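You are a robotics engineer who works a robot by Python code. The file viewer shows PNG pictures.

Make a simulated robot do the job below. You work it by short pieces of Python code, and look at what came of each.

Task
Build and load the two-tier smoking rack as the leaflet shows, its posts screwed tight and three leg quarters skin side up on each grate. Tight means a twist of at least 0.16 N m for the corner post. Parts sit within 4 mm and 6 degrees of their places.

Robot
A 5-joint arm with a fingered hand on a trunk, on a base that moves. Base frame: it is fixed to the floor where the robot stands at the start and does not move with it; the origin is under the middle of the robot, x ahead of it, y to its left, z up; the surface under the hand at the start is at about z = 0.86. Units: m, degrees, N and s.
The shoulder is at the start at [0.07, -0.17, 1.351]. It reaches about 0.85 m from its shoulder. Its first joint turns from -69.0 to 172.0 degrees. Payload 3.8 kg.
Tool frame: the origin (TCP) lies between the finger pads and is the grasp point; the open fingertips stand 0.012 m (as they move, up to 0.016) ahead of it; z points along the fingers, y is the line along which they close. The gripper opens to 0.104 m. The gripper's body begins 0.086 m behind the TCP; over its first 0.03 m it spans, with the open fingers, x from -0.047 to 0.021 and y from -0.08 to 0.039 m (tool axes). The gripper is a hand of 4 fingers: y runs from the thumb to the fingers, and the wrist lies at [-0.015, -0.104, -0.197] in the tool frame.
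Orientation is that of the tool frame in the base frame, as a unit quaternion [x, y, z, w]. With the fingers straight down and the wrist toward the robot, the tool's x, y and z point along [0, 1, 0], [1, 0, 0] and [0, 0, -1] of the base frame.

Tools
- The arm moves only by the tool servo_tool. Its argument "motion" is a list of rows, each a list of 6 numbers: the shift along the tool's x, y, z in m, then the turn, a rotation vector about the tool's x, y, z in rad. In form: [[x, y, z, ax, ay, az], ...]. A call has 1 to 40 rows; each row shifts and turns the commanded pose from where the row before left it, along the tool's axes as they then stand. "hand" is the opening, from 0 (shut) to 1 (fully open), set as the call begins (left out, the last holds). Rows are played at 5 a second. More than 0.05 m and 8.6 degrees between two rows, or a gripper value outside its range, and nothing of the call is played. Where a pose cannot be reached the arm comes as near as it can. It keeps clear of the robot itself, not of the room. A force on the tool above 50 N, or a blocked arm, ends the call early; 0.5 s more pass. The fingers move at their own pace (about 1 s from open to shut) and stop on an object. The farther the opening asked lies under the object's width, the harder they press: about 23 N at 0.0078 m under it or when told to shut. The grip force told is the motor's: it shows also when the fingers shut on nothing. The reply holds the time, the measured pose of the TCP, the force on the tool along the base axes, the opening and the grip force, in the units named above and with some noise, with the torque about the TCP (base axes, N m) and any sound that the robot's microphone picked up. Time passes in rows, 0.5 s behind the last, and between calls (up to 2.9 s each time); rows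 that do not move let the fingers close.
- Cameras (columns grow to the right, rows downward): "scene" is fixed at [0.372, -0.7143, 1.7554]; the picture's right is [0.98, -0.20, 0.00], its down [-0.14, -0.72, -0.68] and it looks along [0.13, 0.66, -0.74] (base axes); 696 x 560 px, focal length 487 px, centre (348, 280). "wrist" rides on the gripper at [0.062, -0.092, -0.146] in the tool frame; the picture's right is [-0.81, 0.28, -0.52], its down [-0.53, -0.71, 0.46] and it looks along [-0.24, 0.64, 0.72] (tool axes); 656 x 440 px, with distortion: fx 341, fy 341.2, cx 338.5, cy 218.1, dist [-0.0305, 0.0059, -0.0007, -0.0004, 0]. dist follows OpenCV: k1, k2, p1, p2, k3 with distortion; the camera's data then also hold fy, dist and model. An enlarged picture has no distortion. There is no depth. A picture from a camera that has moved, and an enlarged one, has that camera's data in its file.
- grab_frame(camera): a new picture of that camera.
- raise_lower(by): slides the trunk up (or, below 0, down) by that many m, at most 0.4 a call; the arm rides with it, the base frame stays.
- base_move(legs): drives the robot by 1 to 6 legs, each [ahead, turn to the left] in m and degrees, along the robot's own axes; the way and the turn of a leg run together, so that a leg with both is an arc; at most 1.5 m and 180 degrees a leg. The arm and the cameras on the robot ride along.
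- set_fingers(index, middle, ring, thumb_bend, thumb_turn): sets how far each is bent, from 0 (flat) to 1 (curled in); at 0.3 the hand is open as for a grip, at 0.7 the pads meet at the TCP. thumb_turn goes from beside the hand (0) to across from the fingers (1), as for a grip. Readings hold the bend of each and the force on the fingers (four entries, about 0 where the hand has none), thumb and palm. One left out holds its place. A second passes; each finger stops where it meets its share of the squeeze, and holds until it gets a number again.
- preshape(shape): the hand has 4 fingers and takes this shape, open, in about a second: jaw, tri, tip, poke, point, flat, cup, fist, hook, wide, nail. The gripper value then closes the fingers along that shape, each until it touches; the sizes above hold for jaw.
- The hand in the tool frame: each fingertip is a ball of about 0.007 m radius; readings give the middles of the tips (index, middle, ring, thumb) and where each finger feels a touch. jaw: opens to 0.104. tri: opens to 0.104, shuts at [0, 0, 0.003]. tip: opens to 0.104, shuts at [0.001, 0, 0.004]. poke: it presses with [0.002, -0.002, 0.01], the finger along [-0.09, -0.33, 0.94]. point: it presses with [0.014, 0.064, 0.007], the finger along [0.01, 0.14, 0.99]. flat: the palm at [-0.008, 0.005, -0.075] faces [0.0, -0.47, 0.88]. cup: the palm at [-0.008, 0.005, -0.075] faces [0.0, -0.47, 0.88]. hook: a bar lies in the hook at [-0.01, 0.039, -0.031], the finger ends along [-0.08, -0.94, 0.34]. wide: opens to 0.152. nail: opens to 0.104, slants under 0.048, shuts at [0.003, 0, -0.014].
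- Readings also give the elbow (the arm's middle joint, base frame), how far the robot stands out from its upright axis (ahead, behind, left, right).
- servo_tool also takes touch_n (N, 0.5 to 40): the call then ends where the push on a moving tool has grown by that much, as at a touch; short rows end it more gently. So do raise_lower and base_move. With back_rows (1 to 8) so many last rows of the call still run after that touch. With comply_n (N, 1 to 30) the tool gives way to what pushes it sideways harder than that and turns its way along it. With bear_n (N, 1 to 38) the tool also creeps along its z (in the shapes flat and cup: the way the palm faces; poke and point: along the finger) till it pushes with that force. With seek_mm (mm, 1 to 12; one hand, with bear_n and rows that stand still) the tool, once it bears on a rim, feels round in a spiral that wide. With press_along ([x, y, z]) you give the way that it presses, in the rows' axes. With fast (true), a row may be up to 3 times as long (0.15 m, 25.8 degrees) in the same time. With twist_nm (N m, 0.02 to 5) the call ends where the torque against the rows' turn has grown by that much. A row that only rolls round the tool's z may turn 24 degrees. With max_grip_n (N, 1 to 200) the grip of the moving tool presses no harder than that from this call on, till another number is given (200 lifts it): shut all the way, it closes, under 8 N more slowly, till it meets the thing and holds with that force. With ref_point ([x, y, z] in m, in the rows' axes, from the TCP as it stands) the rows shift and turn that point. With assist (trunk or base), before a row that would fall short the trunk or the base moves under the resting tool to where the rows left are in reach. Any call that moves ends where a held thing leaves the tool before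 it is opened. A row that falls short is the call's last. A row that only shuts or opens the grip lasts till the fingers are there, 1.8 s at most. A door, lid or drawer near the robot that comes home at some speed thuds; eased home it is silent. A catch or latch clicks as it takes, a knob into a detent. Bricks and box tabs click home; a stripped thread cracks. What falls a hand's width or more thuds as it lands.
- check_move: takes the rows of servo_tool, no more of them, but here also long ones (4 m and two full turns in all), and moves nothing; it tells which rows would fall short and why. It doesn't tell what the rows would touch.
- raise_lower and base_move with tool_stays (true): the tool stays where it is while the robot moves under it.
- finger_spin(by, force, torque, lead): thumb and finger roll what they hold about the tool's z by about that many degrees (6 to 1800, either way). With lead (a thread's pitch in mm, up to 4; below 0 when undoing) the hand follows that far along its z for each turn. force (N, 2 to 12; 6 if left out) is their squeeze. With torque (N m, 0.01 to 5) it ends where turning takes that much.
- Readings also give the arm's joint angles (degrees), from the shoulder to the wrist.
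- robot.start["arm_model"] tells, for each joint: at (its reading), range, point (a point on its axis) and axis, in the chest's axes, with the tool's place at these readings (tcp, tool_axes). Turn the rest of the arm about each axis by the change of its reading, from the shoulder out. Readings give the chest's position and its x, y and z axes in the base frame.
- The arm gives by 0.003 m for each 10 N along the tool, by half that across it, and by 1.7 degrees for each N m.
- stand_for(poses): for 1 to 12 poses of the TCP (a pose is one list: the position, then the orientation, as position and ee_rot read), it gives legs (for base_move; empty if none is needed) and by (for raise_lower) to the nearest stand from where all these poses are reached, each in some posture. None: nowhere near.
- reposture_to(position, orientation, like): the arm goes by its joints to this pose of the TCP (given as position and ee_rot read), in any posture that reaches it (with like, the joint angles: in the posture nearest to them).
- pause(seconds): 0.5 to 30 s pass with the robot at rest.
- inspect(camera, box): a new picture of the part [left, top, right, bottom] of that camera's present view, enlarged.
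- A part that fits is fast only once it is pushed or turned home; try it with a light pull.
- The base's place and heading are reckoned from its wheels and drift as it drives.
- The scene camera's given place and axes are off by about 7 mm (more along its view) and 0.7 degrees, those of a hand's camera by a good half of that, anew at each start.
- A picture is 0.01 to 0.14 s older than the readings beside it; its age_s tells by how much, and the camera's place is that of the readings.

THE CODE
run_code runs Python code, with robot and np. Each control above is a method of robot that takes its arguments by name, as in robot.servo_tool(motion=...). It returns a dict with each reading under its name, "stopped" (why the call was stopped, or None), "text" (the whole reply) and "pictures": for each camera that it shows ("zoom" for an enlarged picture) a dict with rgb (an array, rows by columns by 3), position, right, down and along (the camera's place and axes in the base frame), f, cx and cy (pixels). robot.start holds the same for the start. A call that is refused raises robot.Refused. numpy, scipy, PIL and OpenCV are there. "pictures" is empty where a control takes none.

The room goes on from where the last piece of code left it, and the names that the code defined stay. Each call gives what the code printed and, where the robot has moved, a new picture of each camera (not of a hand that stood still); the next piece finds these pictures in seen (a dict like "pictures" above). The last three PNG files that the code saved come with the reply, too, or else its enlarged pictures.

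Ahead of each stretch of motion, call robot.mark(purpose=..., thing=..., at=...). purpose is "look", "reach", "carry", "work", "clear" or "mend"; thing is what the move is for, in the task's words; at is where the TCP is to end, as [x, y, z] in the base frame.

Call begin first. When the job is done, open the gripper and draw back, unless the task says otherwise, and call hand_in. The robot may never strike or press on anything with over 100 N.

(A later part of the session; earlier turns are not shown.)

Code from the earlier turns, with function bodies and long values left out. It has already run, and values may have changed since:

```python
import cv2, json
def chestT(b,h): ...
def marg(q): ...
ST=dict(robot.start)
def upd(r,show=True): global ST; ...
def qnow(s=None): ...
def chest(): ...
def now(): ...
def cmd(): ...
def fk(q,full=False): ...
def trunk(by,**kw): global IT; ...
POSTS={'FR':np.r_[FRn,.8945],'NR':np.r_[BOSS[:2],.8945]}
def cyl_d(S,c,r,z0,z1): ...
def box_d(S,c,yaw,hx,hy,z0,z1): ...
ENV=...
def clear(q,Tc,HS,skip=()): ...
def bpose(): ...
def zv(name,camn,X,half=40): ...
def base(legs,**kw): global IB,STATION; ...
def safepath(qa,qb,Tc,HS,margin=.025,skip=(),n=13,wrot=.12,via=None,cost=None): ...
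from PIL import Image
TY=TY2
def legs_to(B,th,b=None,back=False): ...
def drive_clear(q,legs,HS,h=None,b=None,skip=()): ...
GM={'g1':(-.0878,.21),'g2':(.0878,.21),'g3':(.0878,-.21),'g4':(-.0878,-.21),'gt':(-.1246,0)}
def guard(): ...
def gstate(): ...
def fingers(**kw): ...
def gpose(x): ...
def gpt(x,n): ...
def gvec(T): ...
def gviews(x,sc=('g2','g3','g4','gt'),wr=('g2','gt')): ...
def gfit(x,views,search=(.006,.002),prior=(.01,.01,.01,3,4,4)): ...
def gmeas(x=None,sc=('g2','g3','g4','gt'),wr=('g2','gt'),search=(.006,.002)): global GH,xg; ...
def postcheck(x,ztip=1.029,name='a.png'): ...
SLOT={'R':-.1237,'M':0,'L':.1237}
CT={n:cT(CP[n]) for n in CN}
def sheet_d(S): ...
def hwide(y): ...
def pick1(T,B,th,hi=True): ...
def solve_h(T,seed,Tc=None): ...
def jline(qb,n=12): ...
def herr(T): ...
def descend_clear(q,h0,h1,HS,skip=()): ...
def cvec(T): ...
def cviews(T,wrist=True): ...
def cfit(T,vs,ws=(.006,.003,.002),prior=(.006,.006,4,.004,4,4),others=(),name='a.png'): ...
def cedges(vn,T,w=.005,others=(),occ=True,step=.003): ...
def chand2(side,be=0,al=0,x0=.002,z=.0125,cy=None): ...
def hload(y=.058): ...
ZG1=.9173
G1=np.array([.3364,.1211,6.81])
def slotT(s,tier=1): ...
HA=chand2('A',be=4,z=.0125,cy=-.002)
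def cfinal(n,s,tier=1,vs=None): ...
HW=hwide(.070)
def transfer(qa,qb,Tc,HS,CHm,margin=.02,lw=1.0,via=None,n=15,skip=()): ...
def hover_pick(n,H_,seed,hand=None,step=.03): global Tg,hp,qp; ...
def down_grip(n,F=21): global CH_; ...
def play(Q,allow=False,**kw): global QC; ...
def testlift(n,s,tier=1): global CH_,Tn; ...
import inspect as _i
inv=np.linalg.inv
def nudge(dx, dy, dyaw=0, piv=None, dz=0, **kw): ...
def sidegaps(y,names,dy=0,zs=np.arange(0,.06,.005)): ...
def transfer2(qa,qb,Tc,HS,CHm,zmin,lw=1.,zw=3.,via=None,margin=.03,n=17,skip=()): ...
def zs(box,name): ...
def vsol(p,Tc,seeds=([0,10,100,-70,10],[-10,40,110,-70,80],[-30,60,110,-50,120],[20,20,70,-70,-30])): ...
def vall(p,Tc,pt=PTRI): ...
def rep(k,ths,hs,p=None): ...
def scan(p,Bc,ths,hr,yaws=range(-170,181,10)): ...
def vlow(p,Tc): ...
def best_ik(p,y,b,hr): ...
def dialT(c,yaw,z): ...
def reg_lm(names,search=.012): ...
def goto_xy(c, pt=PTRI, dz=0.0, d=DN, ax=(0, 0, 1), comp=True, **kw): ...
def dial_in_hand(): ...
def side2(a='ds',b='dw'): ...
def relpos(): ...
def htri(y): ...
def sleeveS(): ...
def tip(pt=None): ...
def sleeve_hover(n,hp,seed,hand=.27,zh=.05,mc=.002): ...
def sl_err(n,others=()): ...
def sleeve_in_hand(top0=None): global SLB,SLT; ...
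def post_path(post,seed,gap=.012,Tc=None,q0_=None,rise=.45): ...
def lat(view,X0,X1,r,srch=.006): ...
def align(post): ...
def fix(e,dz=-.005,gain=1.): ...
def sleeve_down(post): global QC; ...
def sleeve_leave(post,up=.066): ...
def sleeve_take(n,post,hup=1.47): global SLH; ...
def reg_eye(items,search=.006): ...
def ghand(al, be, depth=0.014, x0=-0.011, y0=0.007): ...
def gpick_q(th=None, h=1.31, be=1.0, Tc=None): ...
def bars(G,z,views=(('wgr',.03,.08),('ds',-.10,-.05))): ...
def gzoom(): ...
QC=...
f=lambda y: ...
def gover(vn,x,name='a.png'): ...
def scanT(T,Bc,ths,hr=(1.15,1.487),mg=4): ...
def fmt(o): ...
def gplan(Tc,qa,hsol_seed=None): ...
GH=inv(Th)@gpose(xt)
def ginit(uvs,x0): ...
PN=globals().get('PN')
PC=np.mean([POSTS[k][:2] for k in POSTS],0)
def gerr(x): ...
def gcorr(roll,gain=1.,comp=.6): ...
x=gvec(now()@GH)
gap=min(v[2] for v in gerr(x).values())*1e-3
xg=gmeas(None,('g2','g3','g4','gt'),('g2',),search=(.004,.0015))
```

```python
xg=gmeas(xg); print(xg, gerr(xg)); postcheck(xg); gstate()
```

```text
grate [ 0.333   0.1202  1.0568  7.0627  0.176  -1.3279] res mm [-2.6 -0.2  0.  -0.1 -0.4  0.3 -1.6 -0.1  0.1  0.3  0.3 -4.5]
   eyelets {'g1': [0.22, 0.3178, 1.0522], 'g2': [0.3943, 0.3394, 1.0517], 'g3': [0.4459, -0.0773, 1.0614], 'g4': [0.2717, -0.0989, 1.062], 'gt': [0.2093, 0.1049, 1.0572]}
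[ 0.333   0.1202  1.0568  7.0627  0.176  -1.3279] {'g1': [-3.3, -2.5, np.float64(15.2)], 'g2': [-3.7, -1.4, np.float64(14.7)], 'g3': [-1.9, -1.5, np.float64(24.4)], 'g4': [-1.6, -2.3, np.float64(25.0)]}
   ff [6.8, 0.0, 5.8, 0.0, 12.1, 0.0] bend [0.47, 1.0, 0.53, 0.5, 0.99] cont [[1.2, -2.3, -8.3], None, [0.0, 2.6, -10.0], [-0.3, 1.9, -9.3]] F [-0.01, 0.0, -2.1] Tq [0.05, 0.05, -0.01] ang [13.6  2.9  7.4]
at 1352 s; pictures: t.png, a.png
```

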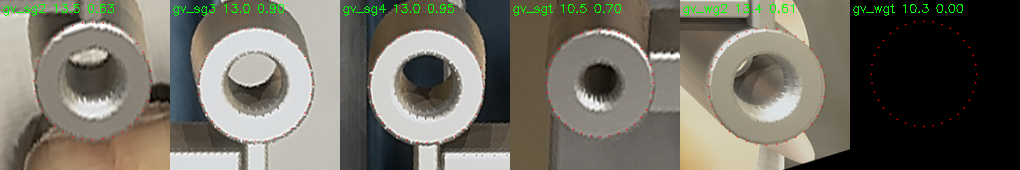

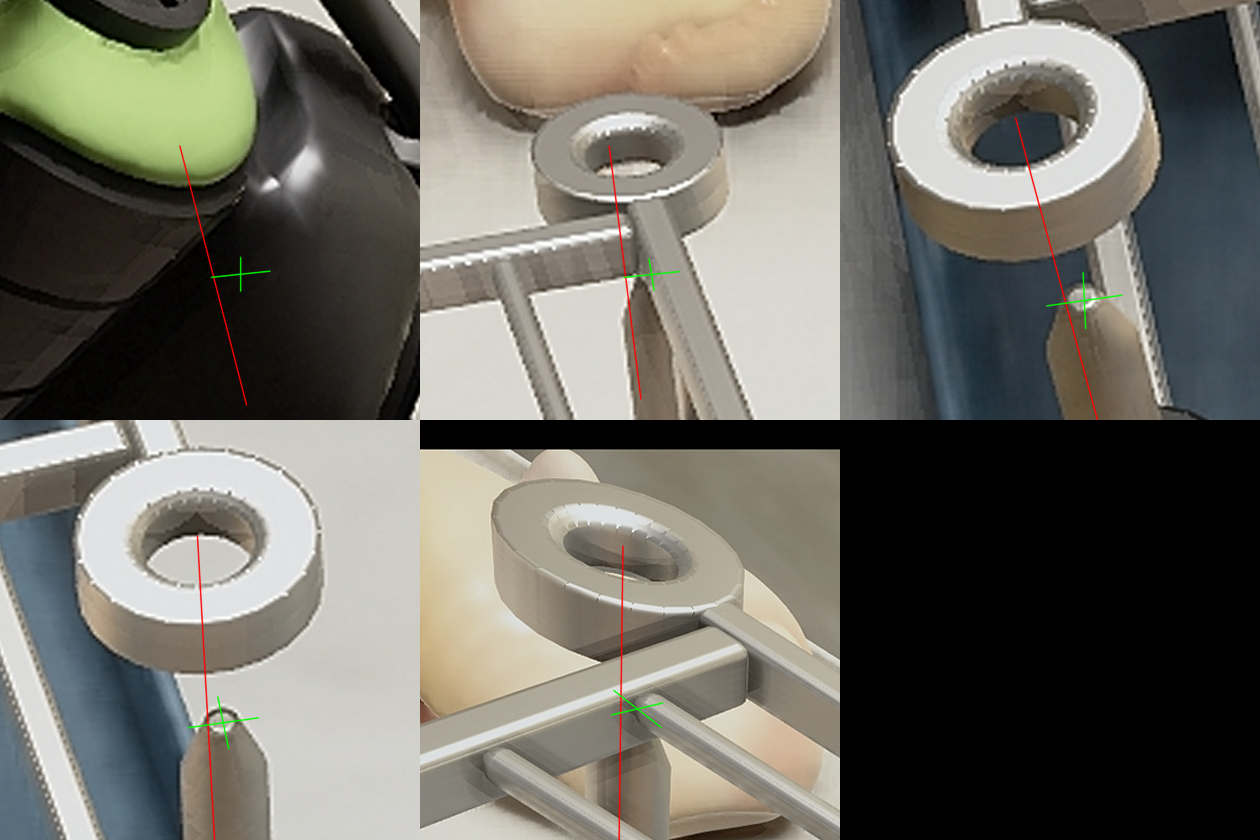

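```python
xg=gmeas(np.array([0.3341,0.1233,1.0541,6.7446,-0.1062,-1.2319]),('g2','g3','g4','gt'),('g2',)); print(xg, gerr(xg)); postcheck(xg)
```

```text
grate [ 0.3341  0.1231  1.0543  6.7622 -0.0857 -1.2445] res mm [-0.3 -0.4 -0.2 -0.   0.   0.1  0.3 -0.2  0.1  0.3]
   eyelets {'g1': [0.2222, 0.3212, 1.0496], 'g2': [0.3966, 0.3419, 1.0498], 'g3': [0.446, -0.0751, 1.0589], 'g4': [0.2716, -0.0957, 1.0587], 'gt': [0.2104, 0.1084, 1.0541]}
[ 0.3341  0.1231  1.0543  6.7622 -0.0857 -1.2445] {'g1': [-1.1, 0.9, np.float64(12.6)], 'g2': [-1.4, 1.1, np.float64(12.8)], 'g3': [-1.8, 0.8, np.float64(21.9)], 'g4': [-1.6, 0.9, np.float64(21.7)]}
at 1352 s; pictures: t.png, a.png
```

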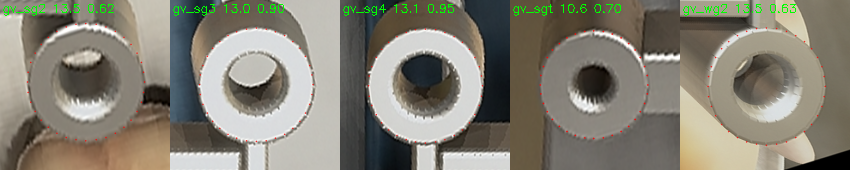

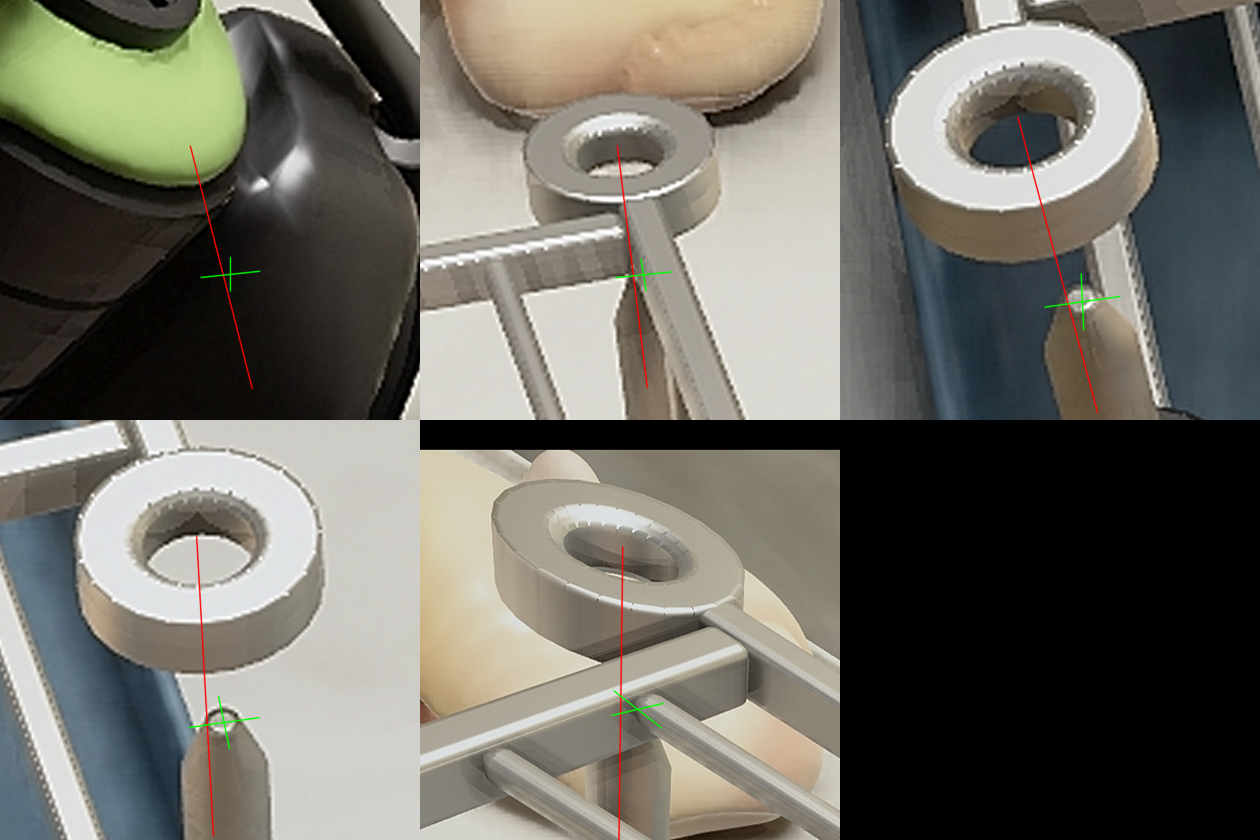

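```python
guard(); print(ST['force'], now()[:3,3])
robot.mark(purpose='carry',thing='second grate',at=(now()[:3,3]+[0,0,-.053]).tolist())
r=trunk(-.053,touch_n=5); print(r['text'][:900]); gstate()
```

```text
[-0.1, -0.8, -9.5] [0.3248 0.1278 1.0449]
t 1355.7 stop the force on the tool changed by as much as was asked; the commanded pose is now the measured one p [0.332, 0.1246, 0.9931] yaw 12.5 zax [ 0.018  0.134 -0.991] F [0.7, -1.0, -7.3] Tq [0.08, 0.01, 0.01] w 0.0592 g 12.7 q [-47.2, 67.7, 0.0, 130.5, 0.0, -48.6, 87.6] chest [-0.12, 0.2316, 1.4216]
   trunk ['touch: [[0.0069, 0.035, -0.0039], -, [-0.0282, 0.0315, -0.0086], [0.0013, -0.0364, -0.0076]]', 'stopped: the force on the tool changed by as much as was asked; the commanded pose is now the measured one']
clock: 1355.7
position: [0.332, 0.1246, 0.9931]
ee_rot: [0.623, 0.779, 0.058, -0.035]
force: [0.7, -1.0, -7.3]
wrist_torque: [0.08, 0.01, 0.01]
width: 0.0592
grasp_force: 12.7
shape: fingers
bend: [0.47, 1.0, 0.54, 0.5, 1.0]
finger forces: [6.3, 0.0, 6.8, 0.0, 12.1, 0.0]
fingertips: [[0.005, 0.0372, 0.0049], [-0.01, -0.0072, -0.0573], [-0.0282, 0.0277, 0.0016], [0.0017, -0.0375, 0.0013]]
touch: [[0.0069, 0.035, -0.0039], -, [-0.0282, 0.0315, -0.0086], [0.0013, -0.0364, -0.0076]]
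joint angles: [-47.2, 67.7, 0.0, 130.5, 0.0, -48.6, 87.6]
elbow: [0.1371, -0.1757, 1.3151]
trunk travel left (down, up): [-0.875, 0.065]
robot x, y, heading: [-0.1218, 0.2274, 33.1]
stands out: [0.376, 0.272, 0.309, 0.564]
chest position: [-0.12, 0.2316, 1.4216]
chest axes: [[0.8381, 0.5456, -0.0008], [-0.5456, 0.8381, 0.001], [0.0012, -0.0004, 1.0]]
stopped: the force on the tool changed by as much as was asked;
   ff [6.3, 0.0, 6.8, 0.0, 12.1, 0.0] bend [0.47, 1.0, 0.54, 0.5, 1.0] cont [[1.9, -2.2, -8.8], None, [0.0, 3.8, -10.2], [-0.4, 1.1, -8.9]] F [-0.01, 0.0, -2.1] Tq [0.08, 0.01, 0.01] ang [13.6  2.7  7.2]
at 1356 s; pictures: scene, wrist
```

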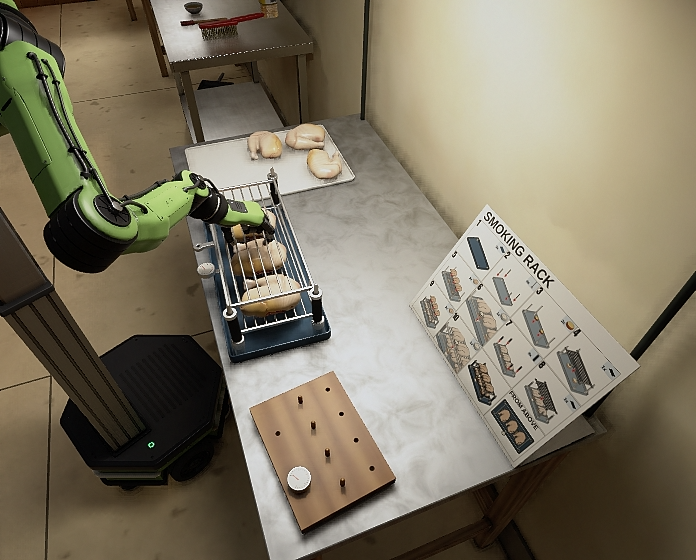

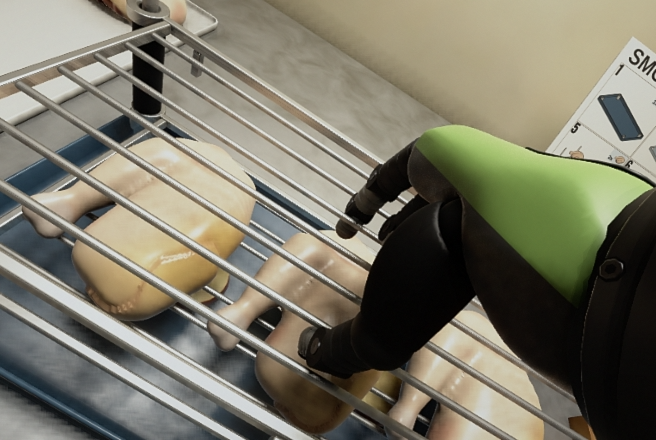

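```python
QC=qnow().copy()
xg=gmeas(None,('g2','g3','g4','gt'),('g2',)); print(xg, gerr(xg))
ims=[]
for n in ('g2','g3','g4'):
    E=gpt(xg,n); p=zv('pc','scene',E,40); ims.append(cv2.resize(np.clip(p['rgb'],0,255).astype(np.uint8),(480,386)))
Image.fromarray(np.hstack(ims)).save('a.png')
```

```text
grate [ 0.3342  0.1231  1.0004  6.8211  1.1407 -0.9703] res mm [-0.4  0.4 -0.1  0.3 -0.1 -1.7  0.7  0.3  0.1 -0.3]
   eyelets {'g1': [0.222, 0.3212, 0.9986], 'g2': [0.3963, 0.342, 0.9951], 'g3': [0.4464, -0.0749, 1.0022], 'g4': [0.272, -0.0958, 1.0057], 'gt': [0.2105, 0.1083, 1.0029]}
[ 0.3342  0.1231  1.0004  6.8211  1.1407 -0.9703] {'g1': [-1.4, 0.9, np.float64(-38.4)], 'g2': [-1.8, 1.3, np.float64(-41.9)], 'g3': [-1.6, 0.9, np.float64(-34.8)], 'g4': [-1.4, 0.9, np.float64(-31.3)]}
at 1356 s; pictures: t.png, a.png
```

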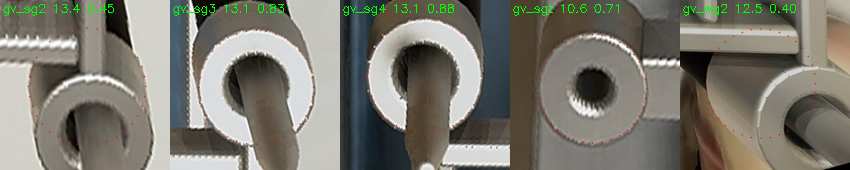

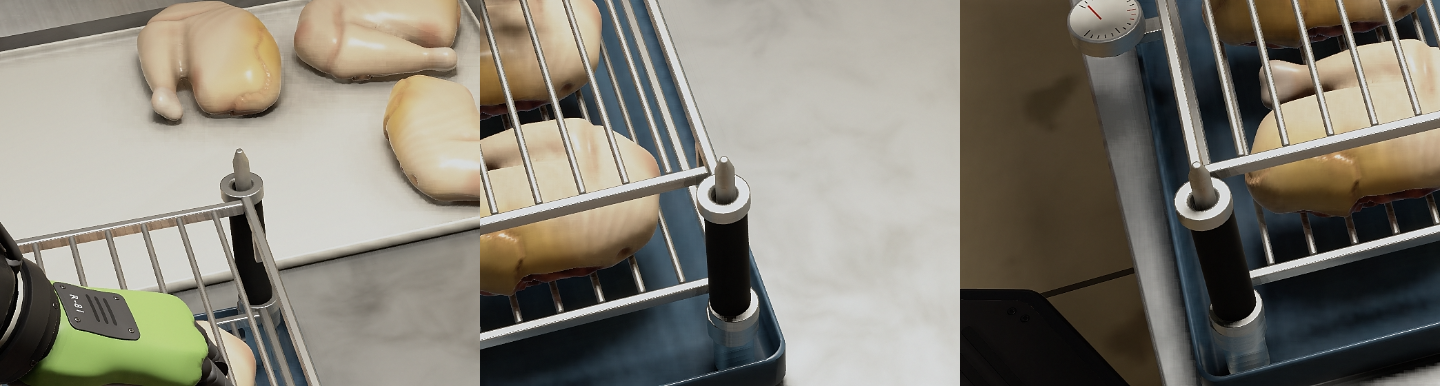

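```python
xg=gmeas(np.array([0.3345,0.1225,1.0056,6.82,0,-.3]),('g2','g3','g4','gt'),('g2',),search=(.003,.0015)); print(xg, gerr(xg))
r=robot.pause(seconds=.5); print(r['force'], r['wrist_torque'])
```

```text
grate [ 0.3342  0.1222  1.0041  6.7921  0.0534 -0.0111] res mm [-0.2  0.5 -0.1 -0.  -0.   0.1  0.3 -0.1  0.  -0.2]
   eyelets {'g1': [0.2222, 0.3203, 1.0042], 'g2': [0.3966, 0.3411, 1.004], 'g3': [0.4462, -0.0759, 1.0041], 'g4': [0.2719, -0.0967, 1.0042], 'gt': [0.2105, 0.1075, 1.0042]}
[ 0.3342  0.1222  1.0041  6.7921  0.0534 -0.0111] {'g1': [-1.1, 0.2, np.float64(-32.8)], 'g2': [-1.4, 0.5, np.float64(-33.0)], 'g3': [-1.6, 0.1, np.float64(-32.9)], 'g4': [-1.4, 0.1, np.float64(-32.8)]}
[1.2, -1.4, -8.7] [0.09, 0.0, 0.01]
at 1356 s; pictures: scene, wrist, t.png
```

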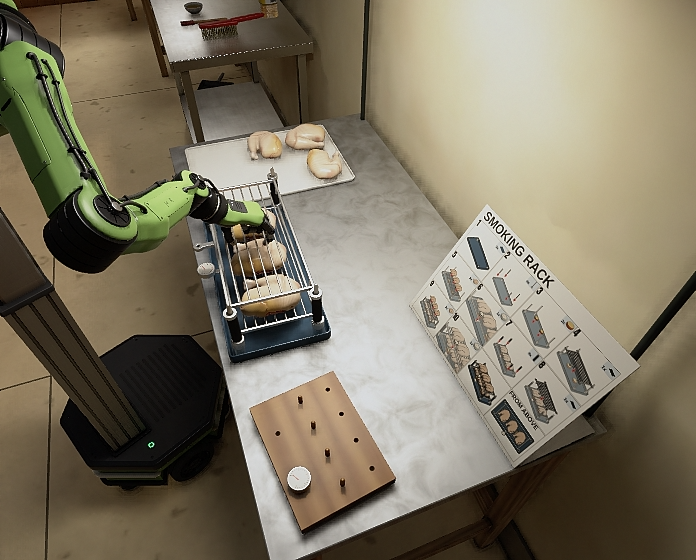

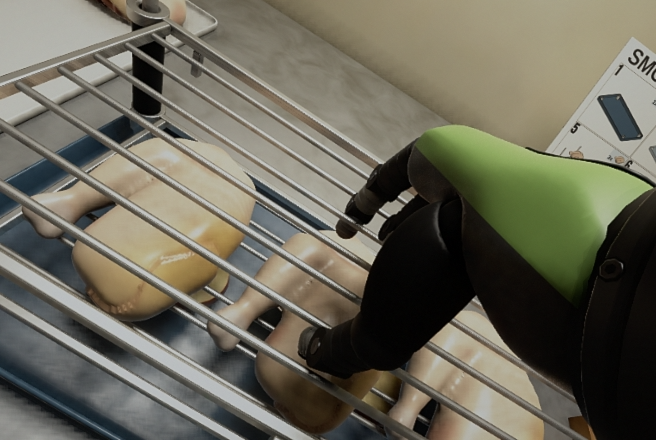

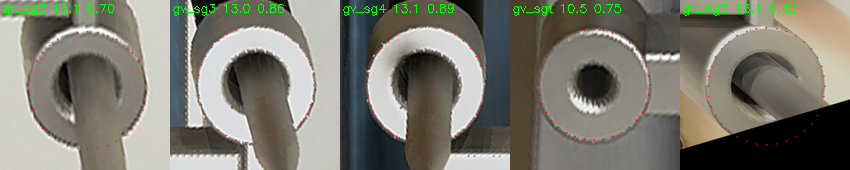

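```python
robot.mark(purpose='work',thing='second grate',at=(now()[:3,3]+[0,0,-.003]).tolist())
r=trunk(-.0035,touch_n=9); QC=qnow().copy()
r=robot.pause(seconds=.5); print(r['force'], r['wrist_torque']); upd(r,False); gstate()
xg=gmeas(xg,('g2','g3','g4','gt'),('g2',),search=(.003,.0015)); print(xg, gerr(xg))
```

```text
t 1357.4 stop None p [0.3317, 0.1258, 0.9916] yaw 12.5 zax [ 0.023  0.135 -0.991] F [0.7, -1.0, -3.6] Tq [0.06, 0.0, -0.01] w 0.058 g 10.4 q [-46.7, 66.4, 0.0, 130.1, 0.0, -48.4, 86.2] chest [-0.1207, 0.2328, 1.4234]
   trunk ['touch: [[0.0075, 0.0346, -0.0058], -, [-0.0283, 0.0314, -0.0103], [0.0022, -0.0359, -0.0098]]']
[0.9, 0.2, -7.3] [0.05, 0.0, 0.01]
   ff [6.4, 0.0, 6.2, 0.0, 11.5, 0.1] bend [0.47, 1.0, 0.54, 0.5, 1.0] cont [[2.8, -0.7, -7.7], None, [0.5, 3.2, -11.2], [0.6, 2.2, -9.8]] F [0.43, -0.13, -5.45] Tq [0.05, 0.0, 0.01] ang [13.5  2.8  7.2]
grate [ 0.3342  0.1223  1.0044  6.7856 -0.0837  0.1717] res mm [-0.3 -0.6 -0.2 -0.1  0.   0.2  0.3 -0.3  0.1  0.4]
   eyelets {'g1': [0.2222, 0.3204, 1.0049], 'g2': [0.3965, 0.3412, 1.0052], 'g3': [0.4461, -0.0759, 1.0039], 'g4': [0.2718, -0.0966, 1.0037], 'gt': [0.2104, 0.1075, 1.0042]}
[ 0.3342  0.1223  1.0044  6.7856 -0.0837  0.1717] {'g1': [-1.2, 0.3, np.float64(-32.1)], 'g2': [-1.5, 0.6, np.float64(-31.8)], 'g3': [-1.6, 0.1, np.float64(-33.1)], 'g4': [-1.5, 0.2, np.float64(-33.3)]}
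at 1358 s; pictures: scene, wrist, t.png
```

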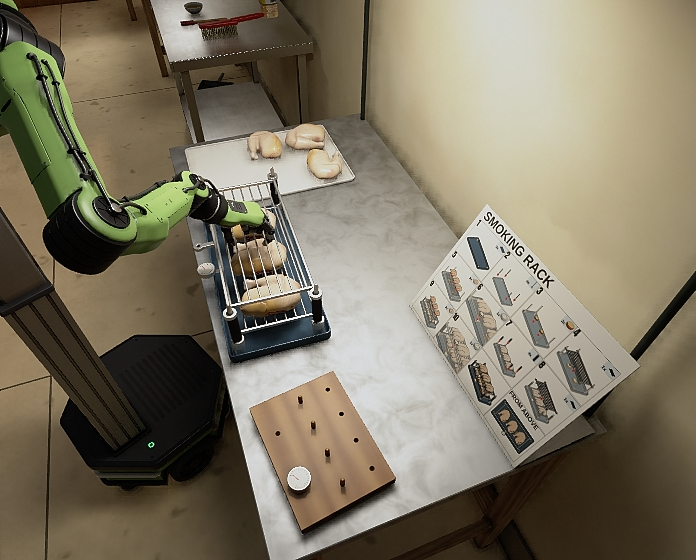

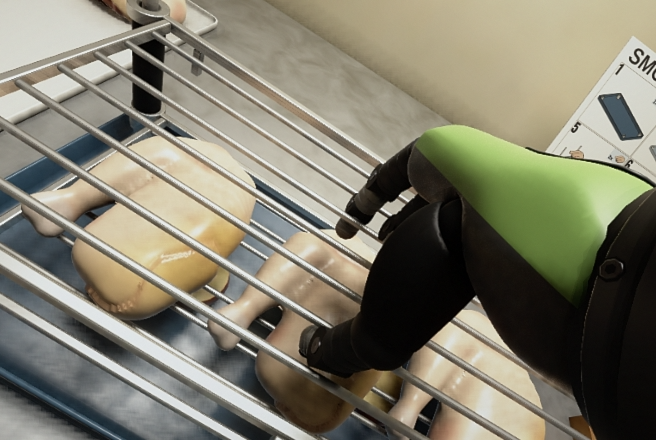

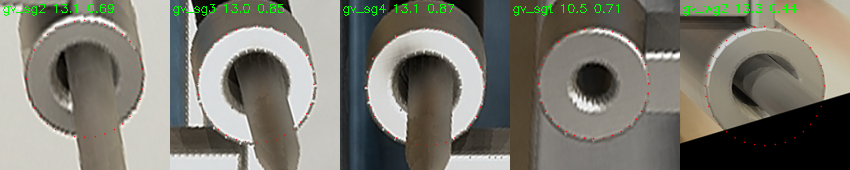

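```python
Tg_=np.linalg.inv(gpose(xg))@now()
ft=np.array(ST['fingertips']); print((np.c_[ft,np.ones(4)]@Tg_.T)[:,:3].round(4))
print(Tg_.round(3))
print(ST['touch'])
for k,t in enumerate(ST['touch'][:4]):
    try: print(k,(Tg_@np.r_[t,1])[:3].round(4))
    except Exception as e: pass
p=zv('pc','wrist',tip(now(),[0,0,0]) if False else now()[:3,3],40); Image.fromarray(np.clip((p['rgb']/255.)**.7*255,0,255).astype(np.uint8)).save('a.png')
```

```text
[[ 0.0274  0.0166 -0.012 ]
 [-0.0168 -0.0112  0.0445]
 [ 0.0216 -0.0177 -0.015 ]
 [-0.0464  0.0042 -0.0135]]
[[-0.122  0.992  0.032 -0.009]
 [ 0.985  0.117  0.128  0.007]
 [ 0.123  0.047 -0.991 -0.011]
 [ 0.     0.     0.     1.   ]]
[[0.0078, 0.0365, -0.004], None, [-0.0279, 0.0305, -0.0091], [0.0023, -0.0353, -0.0085]]
0 [ 0.0261  0.0183 -0.004 ]
2 [ 0.0244 -0.0182 -0.0037]
3 [-0.0446  0.0038 -0.0036]
at 1358 s; pictures: a.png
```

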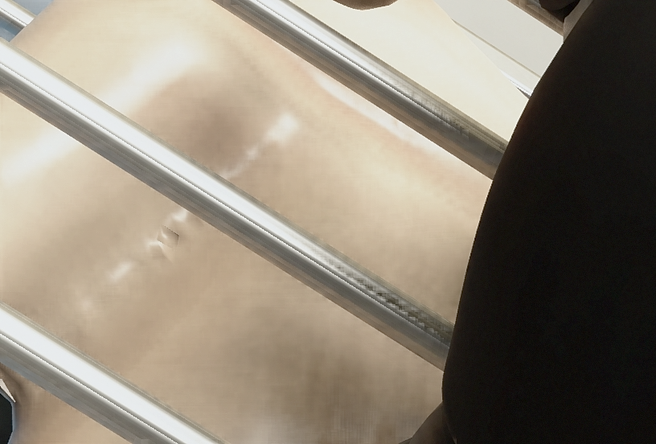

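```python
robot.mark(purpose='clear',thing='second grate',at=(now()[:3,3]+[0,0,.08]).tolist())
r=fingers(index=.42,ring=.45,thumb_bend=.44)
```

```text
t 1359.2 None tips [[5.5, 42.0, 5.4], [-10.0, -7.2, -57.3], [-28.0, 36.5, 1.7], [0.1, -39.0, 2.2]] F [-2.6, 1.0, 2.4]
   ff [0.5, 0.0, 0.9, 0.0, 0.1, 0.0] bend [0.42, 1.0, 0.47, 0.44, 1.0] cont [[0.4, -5.0, -7.1], None, [-1.5, 15.5, -11.6], None] F [-1.21, -0.09, -0.23] Tq [-0.03, -0.07, 0.01] ang [13.4  2.7  7.1]
at 1359 s; pictures: scene, wrist
```

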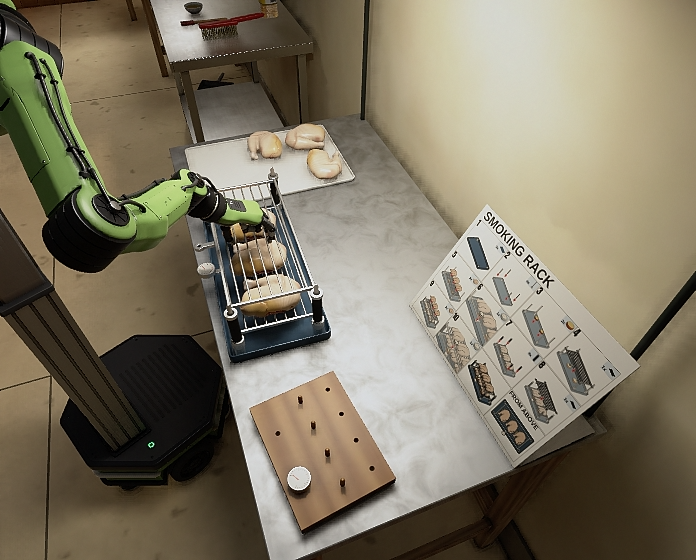

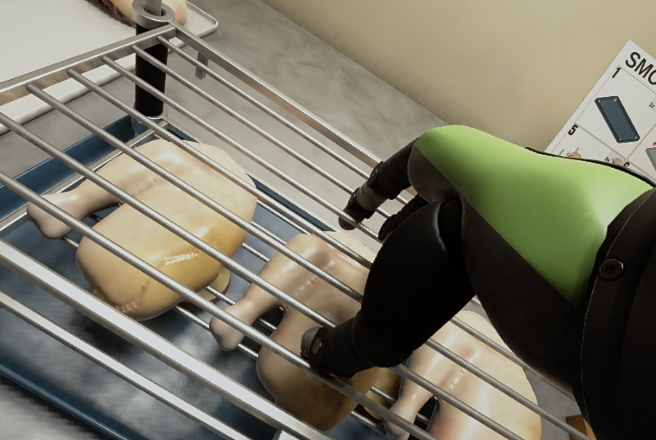

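```python
r=fingers(thumb_bend=.40)
r=trunk(.06,touch_n=5); QC=qnow().copy(); gstate(); print(ST['trunk travel left (down, up)'] if 'trunk travel left (down, up)' in ST else '')
```

```text
t 1360.4 None tips [[5.1, 43.6, 4.2], [-10.0, -7.2, -57.3], [-24.8, 36.3, 0.8], [1.0, -42.9, 3.1]] F [1.7, -1.5, 6.8]
   ff [0.0, 0.0, 12.2, 0.1, 10.1, 0.0] bend [0.42, 1.0, 0.47, 0.37, 1.0] cont [None, None, [-3.6, 13.4, -9.5], [0.4, -10.5, -14.7]] F [-0.69, -1.51, 6.45] Tq [-0.12, -0.47, -0.28] ang [13.1  3.5  6.8]
t 1362.5 stop the held thing left the tool; the commanded pose is now the measured one p [0.3336, 0.1255, 1.0102] yaw 12.3 zax [ 0.022  0.136 -0.99 ] F [2.0, 0.5, 1.3] Tq [-0.04, 0.04, -0.03] w 0.0737 g 1.2 q [-46.8, 66.7, 0.0, 130.2, 0.0, -48.4, 86.6] chest [-0.1206, 0.2322, 1.441]
   trunk ['touch: [-, -, -, [0.0037, -0.0533, 0.0052]]', 'stopped: the held thing left the tool; the commanded pose is now the measured one']
   ff [0.1, 0.0, 0.0, 0.0, 2.6, 0.0] bend [0.42, 1.0, 0.45, 0.4, 0.99] cont [None, None, None, [3.3, -6.8, 1.7]] F [-0.69, -1.51, 6.45] Tq [-0.04, 0.04, -0.03] ang [13.5  2.9  7.3]
[-0.893, 0.047]
at 1362 s; pictures: scene, wrist
```

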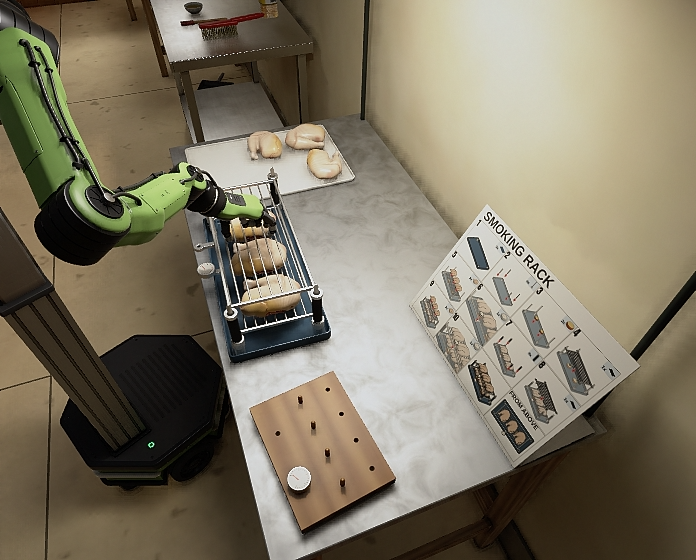

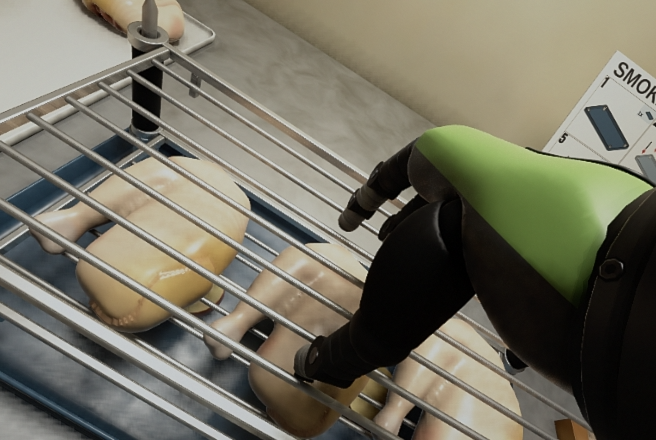

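```python
r=trunk(.045); QC=qnow().copy(); gstate()
xg=gfit(xg,gviews(xg,('g1','g2','g3','g4','gt'),('g2',)),search=(.003,.0015)); print(xg,gerr(xg))
```

```text
t 1363.7 stop None p [0.333, 0.1234, 1.0553] yaw 12.5 zax [ 0.026  0.135 -0.991] F [-0.2, 0.2, 0.7] Tq [0.01, -0.04, 0.01] w 0.0758 g 0.1 q [-46.6, 66.3, 0.0, 130.1, 0.0, -48.5, 86.1] chest [-0.1191, 0.2322, 1.4865]
   trunk []
   ff [0.0, 0.0, 0.1, 0.0, 0.1, 0.0] bend [0.42, 1.0, 0.45, 0.4, 1.0] cont None F [-0.69, -1.51, 6.45] Tq [0.01, -0.04, 0.01] ang [13.5  3.   7.2]
grate [0.3355 0.1209 1.0052 6.9898 0.2631 0.1273] res mm [ 0.1  0.8 -0.  -0.6  0.1  0.3 -0.1  0.  -0.  -0.7 -0.   0.1]
[0.3355 0.1209 1.0052 6.9898 0.2631 0.1273] {'g1': [-0.6, -1.5, np.float64(-31.0)], 'g2': [-1.0, -0.6, np.float64(-31.8)], 'g3': [0.3, -0.8, np.float64(-32.7)], 'g4': [0.5, -1.4, np.float64(-31.9)]}
at 1364 s; pictures: scene, wrist, t.png
```

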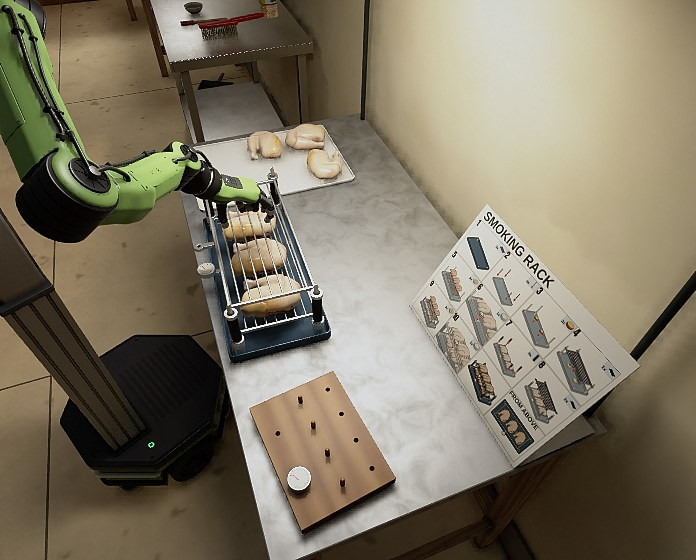

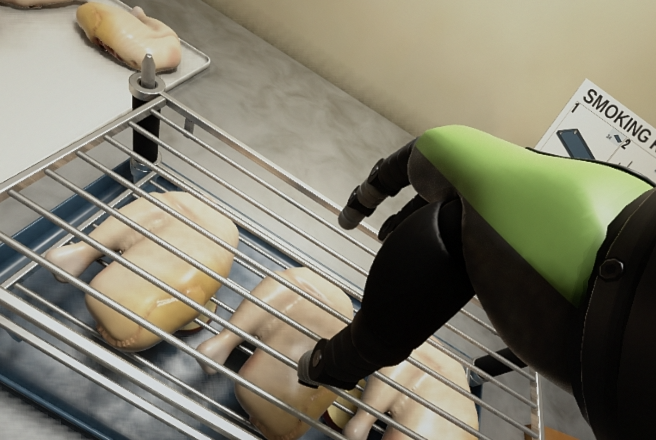

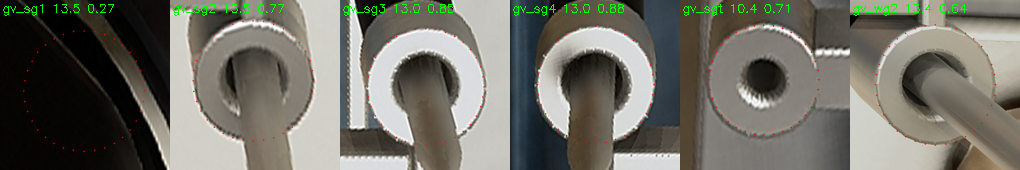

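```python
ENV.pop('grates',None)
r=robot.inspect(camera='scene',box=[405,270,535,375]); a_=r['pictures']['zoom']['rgb']; print(a_.shape)
r=robot.inspect(camera='scene',box=[440,350,570,455]); b_=r['pictures']['zoom']['rgb']
r=robot.inspect(camera='scene',box=[405,255,505,335]); c_=r['pictures']['zoom']['rgb']
Image.fromarray(np.hstack([a_,b_]).astype(np.uint8)).save('a.png'); Image.fromarray(c_.astype(np.uint8)).save('b.png'); print(SLOT)
```

```text
(560, 696, 3)
{'R': -0.1237, 'M': 0, 'L': 0.1237}
at 1364 s; pictures: a.png, b.png
```

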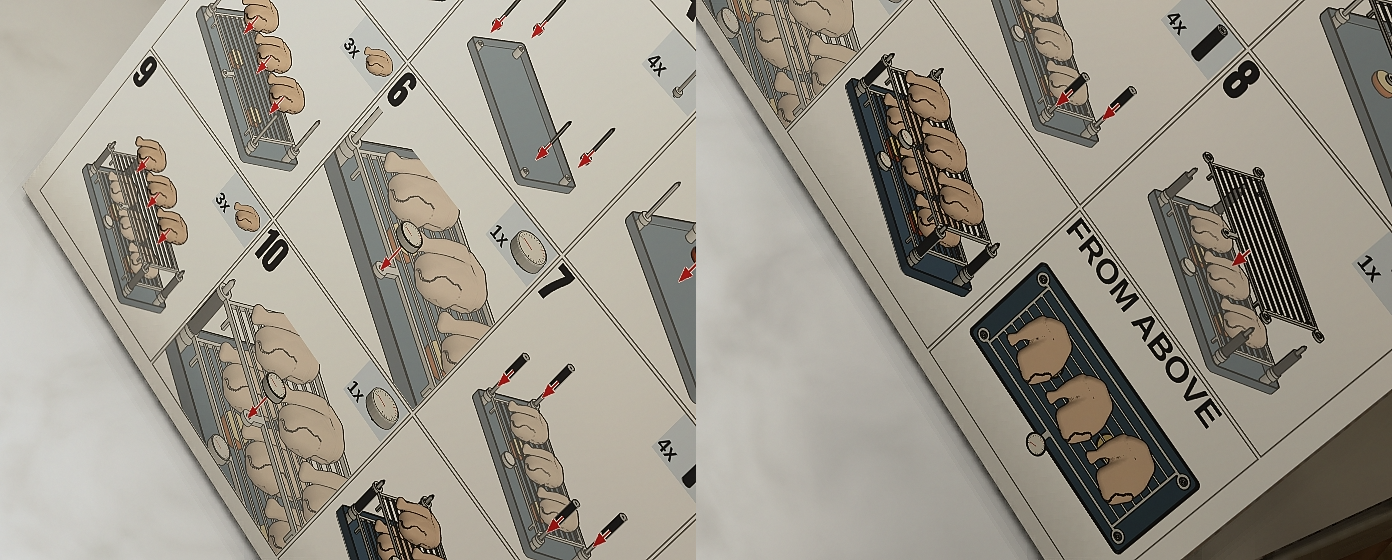

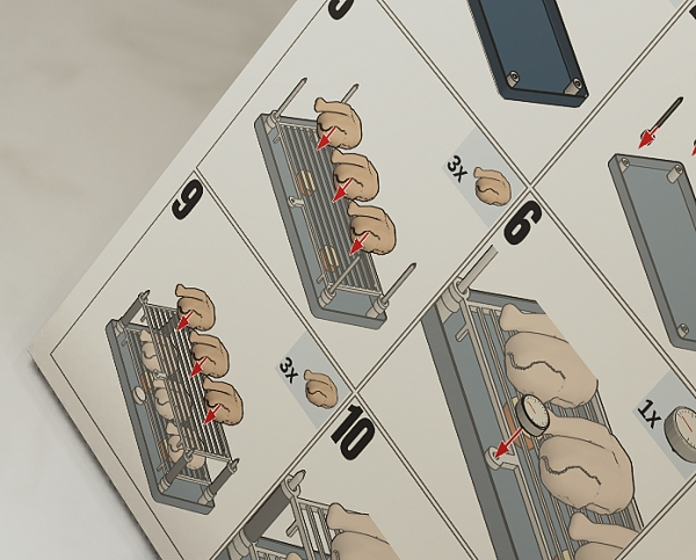

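```python
G2=(0.3355,0.1213,6.9); GT2=np.array([0.3356,0.1215]); ZG2=ZG1+.0878
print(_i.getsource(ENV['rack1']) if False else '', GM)
ENV['rack2']=lambda S:np.minimum(box_d(S,G2[:2],G2[2],.09,.21,.861,1.0045),cyl_d(S,(0.2127,0.1063),.0115,.99,1.0045))
HB=chand2('B',cy=-.007); S3=(-0.22,0.52)
for n,s,H_ in(('c3','R',HA),('c2','M',HA),('c6','L',HB)):
    print(n,'pick',fmt(scanT(CT[n]@H_,S3,range(0,120,6))))
    print(n,'place',fmt(scanT(slotT(s,2)@H_,S3,range(-30,70,4))))
```

```text
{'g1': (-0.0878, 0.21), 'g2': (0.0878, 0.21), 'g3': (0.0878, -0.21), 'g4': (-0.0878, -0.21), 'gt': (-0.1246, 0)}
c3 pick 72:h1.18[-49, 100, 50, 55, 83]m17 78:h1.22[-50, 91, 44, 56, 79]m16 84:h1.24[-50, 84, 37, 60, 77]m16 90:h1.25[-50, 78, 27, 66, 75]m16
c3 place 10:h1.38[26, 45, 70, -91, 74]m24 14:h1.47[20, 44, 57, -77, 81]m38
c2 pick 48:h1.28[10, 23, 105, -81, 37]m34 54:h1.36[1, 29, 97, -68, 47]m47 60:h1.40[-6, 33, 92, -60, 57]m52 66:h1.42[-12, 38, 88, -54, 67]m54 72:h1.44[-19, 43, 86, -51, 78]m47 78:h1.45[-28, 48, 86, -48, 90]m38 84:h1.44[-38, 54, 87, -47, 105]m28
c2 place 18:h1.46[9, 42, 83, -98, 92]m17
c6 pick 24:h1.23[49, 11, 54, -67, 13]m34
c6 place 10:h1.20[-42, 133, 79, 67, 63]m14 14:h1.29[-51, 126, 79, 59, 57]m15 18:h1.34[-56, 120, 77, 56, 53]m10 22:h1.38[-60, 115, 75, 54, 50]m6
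at 1364 s; pictures: none, as the robot has not moved
```

```python
print(fmt(scanT(slotT('R',2)@HA,S3,np.arange(6,17,1))))
print(fmt(scanT(slotT('M',2)@HA,S3,np.arange(14,24,1))))
print(fmt(scanT(CT['c6']@HB,S3,np.arange(20,30,1))))
h3,q3=pick1(CT['c3']@HA,S3,82); print(h3,q3)
Tc=chestT((*S3,82),h3); print('pick clear',clear(q3,Tc,HW,('c3','sheet','table')))
for th in(9,10,11,12,13):
    o=scanT(slotT('R',2)@HA,S3,[th])
    for _,h,q,m in o: print(th,round(h,3),q.round(),clear(q,chestT((*S3,th),h),HW,('rack2',)))
legs=legs_to(S3,82); print(legs)
print('drive with q3',drive_clear(q3,legs,HW,h=1.4865))
print('drive as is',drive_clear(QC,legs,HW,h=1.4865))
print((chest()@fk(q3))[:3,3], clear(q3,chest(),HW))
```

```text
9:h1.24[38, 49, 79, -108, 64]m7 9:h1.34[30, 46, 74, -97, 71]m18 10:h1.38[26, 45, 70, -91, 74]m24 11:h1.41[24, 44, 66, -87, 77]m28 12:h1.44[22, 44, 63, -83, 79]m32 13:h1.46[21, 44, 60, -80, 80]m35 14:h1.47[20, 44, 57, -77, 81]m38
15:h1.38[16, 43, 92, -109, 85]m6 16:h1.41[13, 42, 89, -105, 88]m10 17:h1.44[11, 42, 86, -101, 90]m14 18:h1.46[9, 42, 83, -98, 92]m17 19:h1.48[8, 41, 81, -95, 94]m20
24:h1.23[49, 11, 54, -67, 13]m34 25:h1.29[47, 12, 46, -58, 14]m35 26:h1.32[47, 13, 38, -50, 14]m36 27:h1.35[49, 13, 31, -44, 15]m29 28:h1.37[50, 14, 23, -38, 15]m21 29:h1.38[53, 15, 15, -33, 15]m13
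1.2354436224499024 [-50.102   86.4723  39.2357  58.5274  77.437 ]
pick clear (0.0125, 'c6')
9 1.243 [  38.   49.   79. -108.   64.] (0.0527, 'c1')
9 1.335 [ 30.  46.  74. -97.  71.] (0.0527, 'c1')
10 1.382 [ 26.  45.  70. -91.  74.] (0.0527, 'c1')
11 1.412 [ 24.  44.  66. -87.  77.] (0.0527, 'c1')
12 1.436 [ 22.  44.  63. -83.  79.] (0.0527, 'c1')
13 1.457 [ 21.  44.  60. -80.  80.] (0.0527, 'c1')
[[0, 71.64534461999368], [0.3067057193775177, 0], [0, -24.66730253537047]]
drive with q3 ((0.1309, 'pFR'), array([-0.22,  0.52, 82.  ]))
drive as is ((0.0269, 'pFL'), array([-0.22,  0.52, 82.  ]))
[ 0.494  -0.2045  1.1312] (0.15, 'pFR')
at 1364 s; pictures: none, as the robot has not moved
```

```python
def turn_clear(q,a,HS,b=None,h=None,skip=(),step=1.):
    b=np.array(bpose() if b is None else b,float); h=h or chest()[2,3]
    return min((*clear(q,chestT((b[0],b[1],b[2]+s),h),HS,skip),round(s)) for s in np.linspace(0,a,int(abs(a)/step)+2))
print(turn_clear(QC,73,HW), turn_clear(QC,73,hwide(.043)))
Q=safepath(QC,q3,chestT((*S3,82),1.4865),HW,margin=.04)
for q in Q[::7]: print(q.round(0),(chestT((*S3,82),1.4865)@fk(q))[:3,3].round(3),(chest()@fk(q))[:3,3].round(3), turn_clear(q,73,HW,step=2))
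```

```text
(0.0246, 'pFL', 22) (0.0236, 'pFL', 25)
   path clearance (0.1232, 'c2') margin 13
[-47.  66. 130. -48.  86.] [0.159 0.791 1.056] [0.325 0.128 1.056] (0.0246, 'pFL', 22)
[-49.  75. 118. -31.  89.] [0.21  0.797 1.034] [0.364 0.094 1.034] (0.0194, 'pFL', 22)
[-52.  82. 104. -13.  91.] [0.265 0.798 1.024] [0.401 0.054 1.024] (0.0115, 'pFL', 36)
[-53.  85.  90.   7.  90.] [0.32  0.789 1.027] [0.432 0.007 1.026] (0.0149, 'pFL', 39)
[-53.  87.  76.  24.  88.] [0.374 0.77  1.042] [ 0.454 -0.045  1.042] (0.0276, 'pFR', 4)
[-52.  87.  63.  39.  85.] [0.425 0.748 1.067] [ 0.472 -0.098  1.067] (0.0337, 'pFR', 6)
[-51.  87.  51.  50.  81.] [0.474 0.722 1.097] [ 0.486 -0.152  1.097] (0.0793, 'pFR', 10)
[-50.  86.  39.  59.  77.] [0.518 0.693 1.132] [ 0.494 -0.204  1.131] (0.131, 'pFR', 12)
at 1364 s; pictures: none, as the robot has not moved
```

```python
guard(); Tg=CT['c3']@HA
robot.mark(purpose='reach',thing='leg quarter',at=Tg[:3,3].tolist())
r=base(legs_to(S3,82)); print(r['stopped']); QC=QC if np.abs(QC-qnow()).max()<1.5 else qnow().copy()
print(QC,qnow())
```

```text
t 1370.5 stop None p [0.1902, 0.7907, 1.0559] yaw 60.1 zax [-0.083  0.107 -0.991] F [-0.3, -0.4, 0.8] Tq [0.03, -0.02, -0.03] w 0.0755 g 0.0 q [-46.7, 66.4, 0.0, 130.1, 0.0, -48.4, 86.3] chest [-0.1952, 0.5292, 1.4867]
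   base [-0.2101  0.5228 82.5752] []
None
[-46.6  66.3 130.1 -48.5  86.1] [-46.7  66.4 130.1 -48.4  86.3]
at 1371 s; pictures: scene, wrist
```

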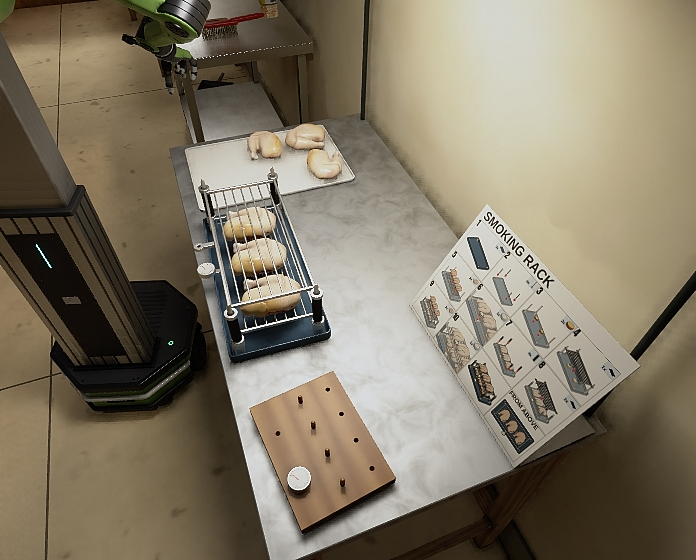

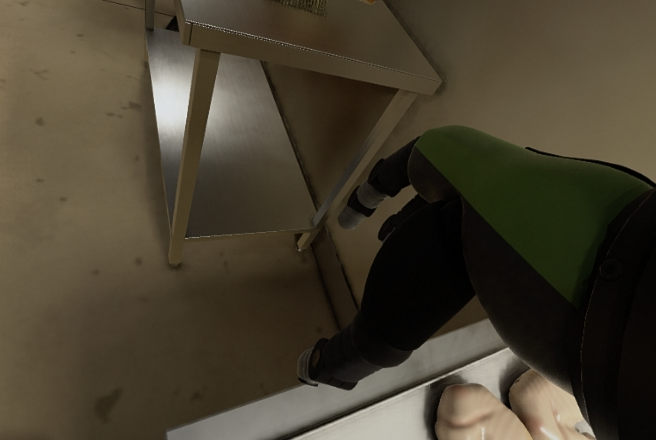

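```python
x_=gfit(xg,gviews(xg,('g1','g2','g3','g4','gt'),()),search=(.003,.0015)); print(x_,gerr(x_))
ims=[]
for n in ('g1','g2','g3','g4'):
    E=gpt(x_,n); p=zv('pc','scene',E-[0,0,.02],30); ims.append(cv2.resize(np.clip((p['rgb']/255.)**.8*255,0,255).astype(np.uint8),(348,280)))
Image.fromarray(np.hstack(ims)).save('b.png')
hp,qp=solve_h(Tg,q3); print(hp,qp)
Q=safepath(QC,qp,chest(),HW,margin=.04)
robot.mark(purpose='reach',thing='leg quarter',at=Tg[:3,3].tolist())
r=play(Q,step=.02,ang=6,hold=1,free=False,hand=.835); print(ST['shape'],ST['fingertips'],ST['width'])
```

```text
grate [0.3354 0.121  1.0049 6.9863 0.0369 0.0485] res mm [ 0.1  0.1 -0.2 -0.   0.1 -0.  -0.1  0.1  0.1 -0.2]
[0.3354 0.121  1.0049 6.9863 0.0369 0.0485] {'g1': [-0.6, -1.4, np.float64(-31.8)], 'g2': [-0.9, -0.5, np.float64(-32.0)], 'g3': [0.3, -0.8, np.float64(-32.3)], 'g4': [0.5, -1.3, np.float64(-32.2)]}
1.2567046696593858 [-50.3229  84.243   41.4449  55.9558  75.6225]
   path clearance (0.1156, 'c2') margin 12
t 1375.9 stop None p [0.5392, 0.6749, 1.1088] yaw 92.0 zax [-0.001  0.072 -0.997] F [0.7, -0.2, 0.4] Tq [0.04, -0.02, -0.01] w 0.1258 g 0.0 q [-50.2, 84.1, 0.0, 41.6, 0.0, 55.8, 75.5] chest [-0.1951, 0.5296, 1.4867]
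   rows 23 now [0.5178 0.6939 1.1094] err [-0.5 -0.5 -1.   2.1  0.2 -0.3] []
wide [[0.0061, 0.0697, -0.0048], [-0.0106, 0.0697, -0.003], [-0.0284, 0.0711, -0.007], [-0.0002, -0.0714, -0.0038]] 0.1258
at 1376 s; pictures: scene, wrist, t.png, b.png
```

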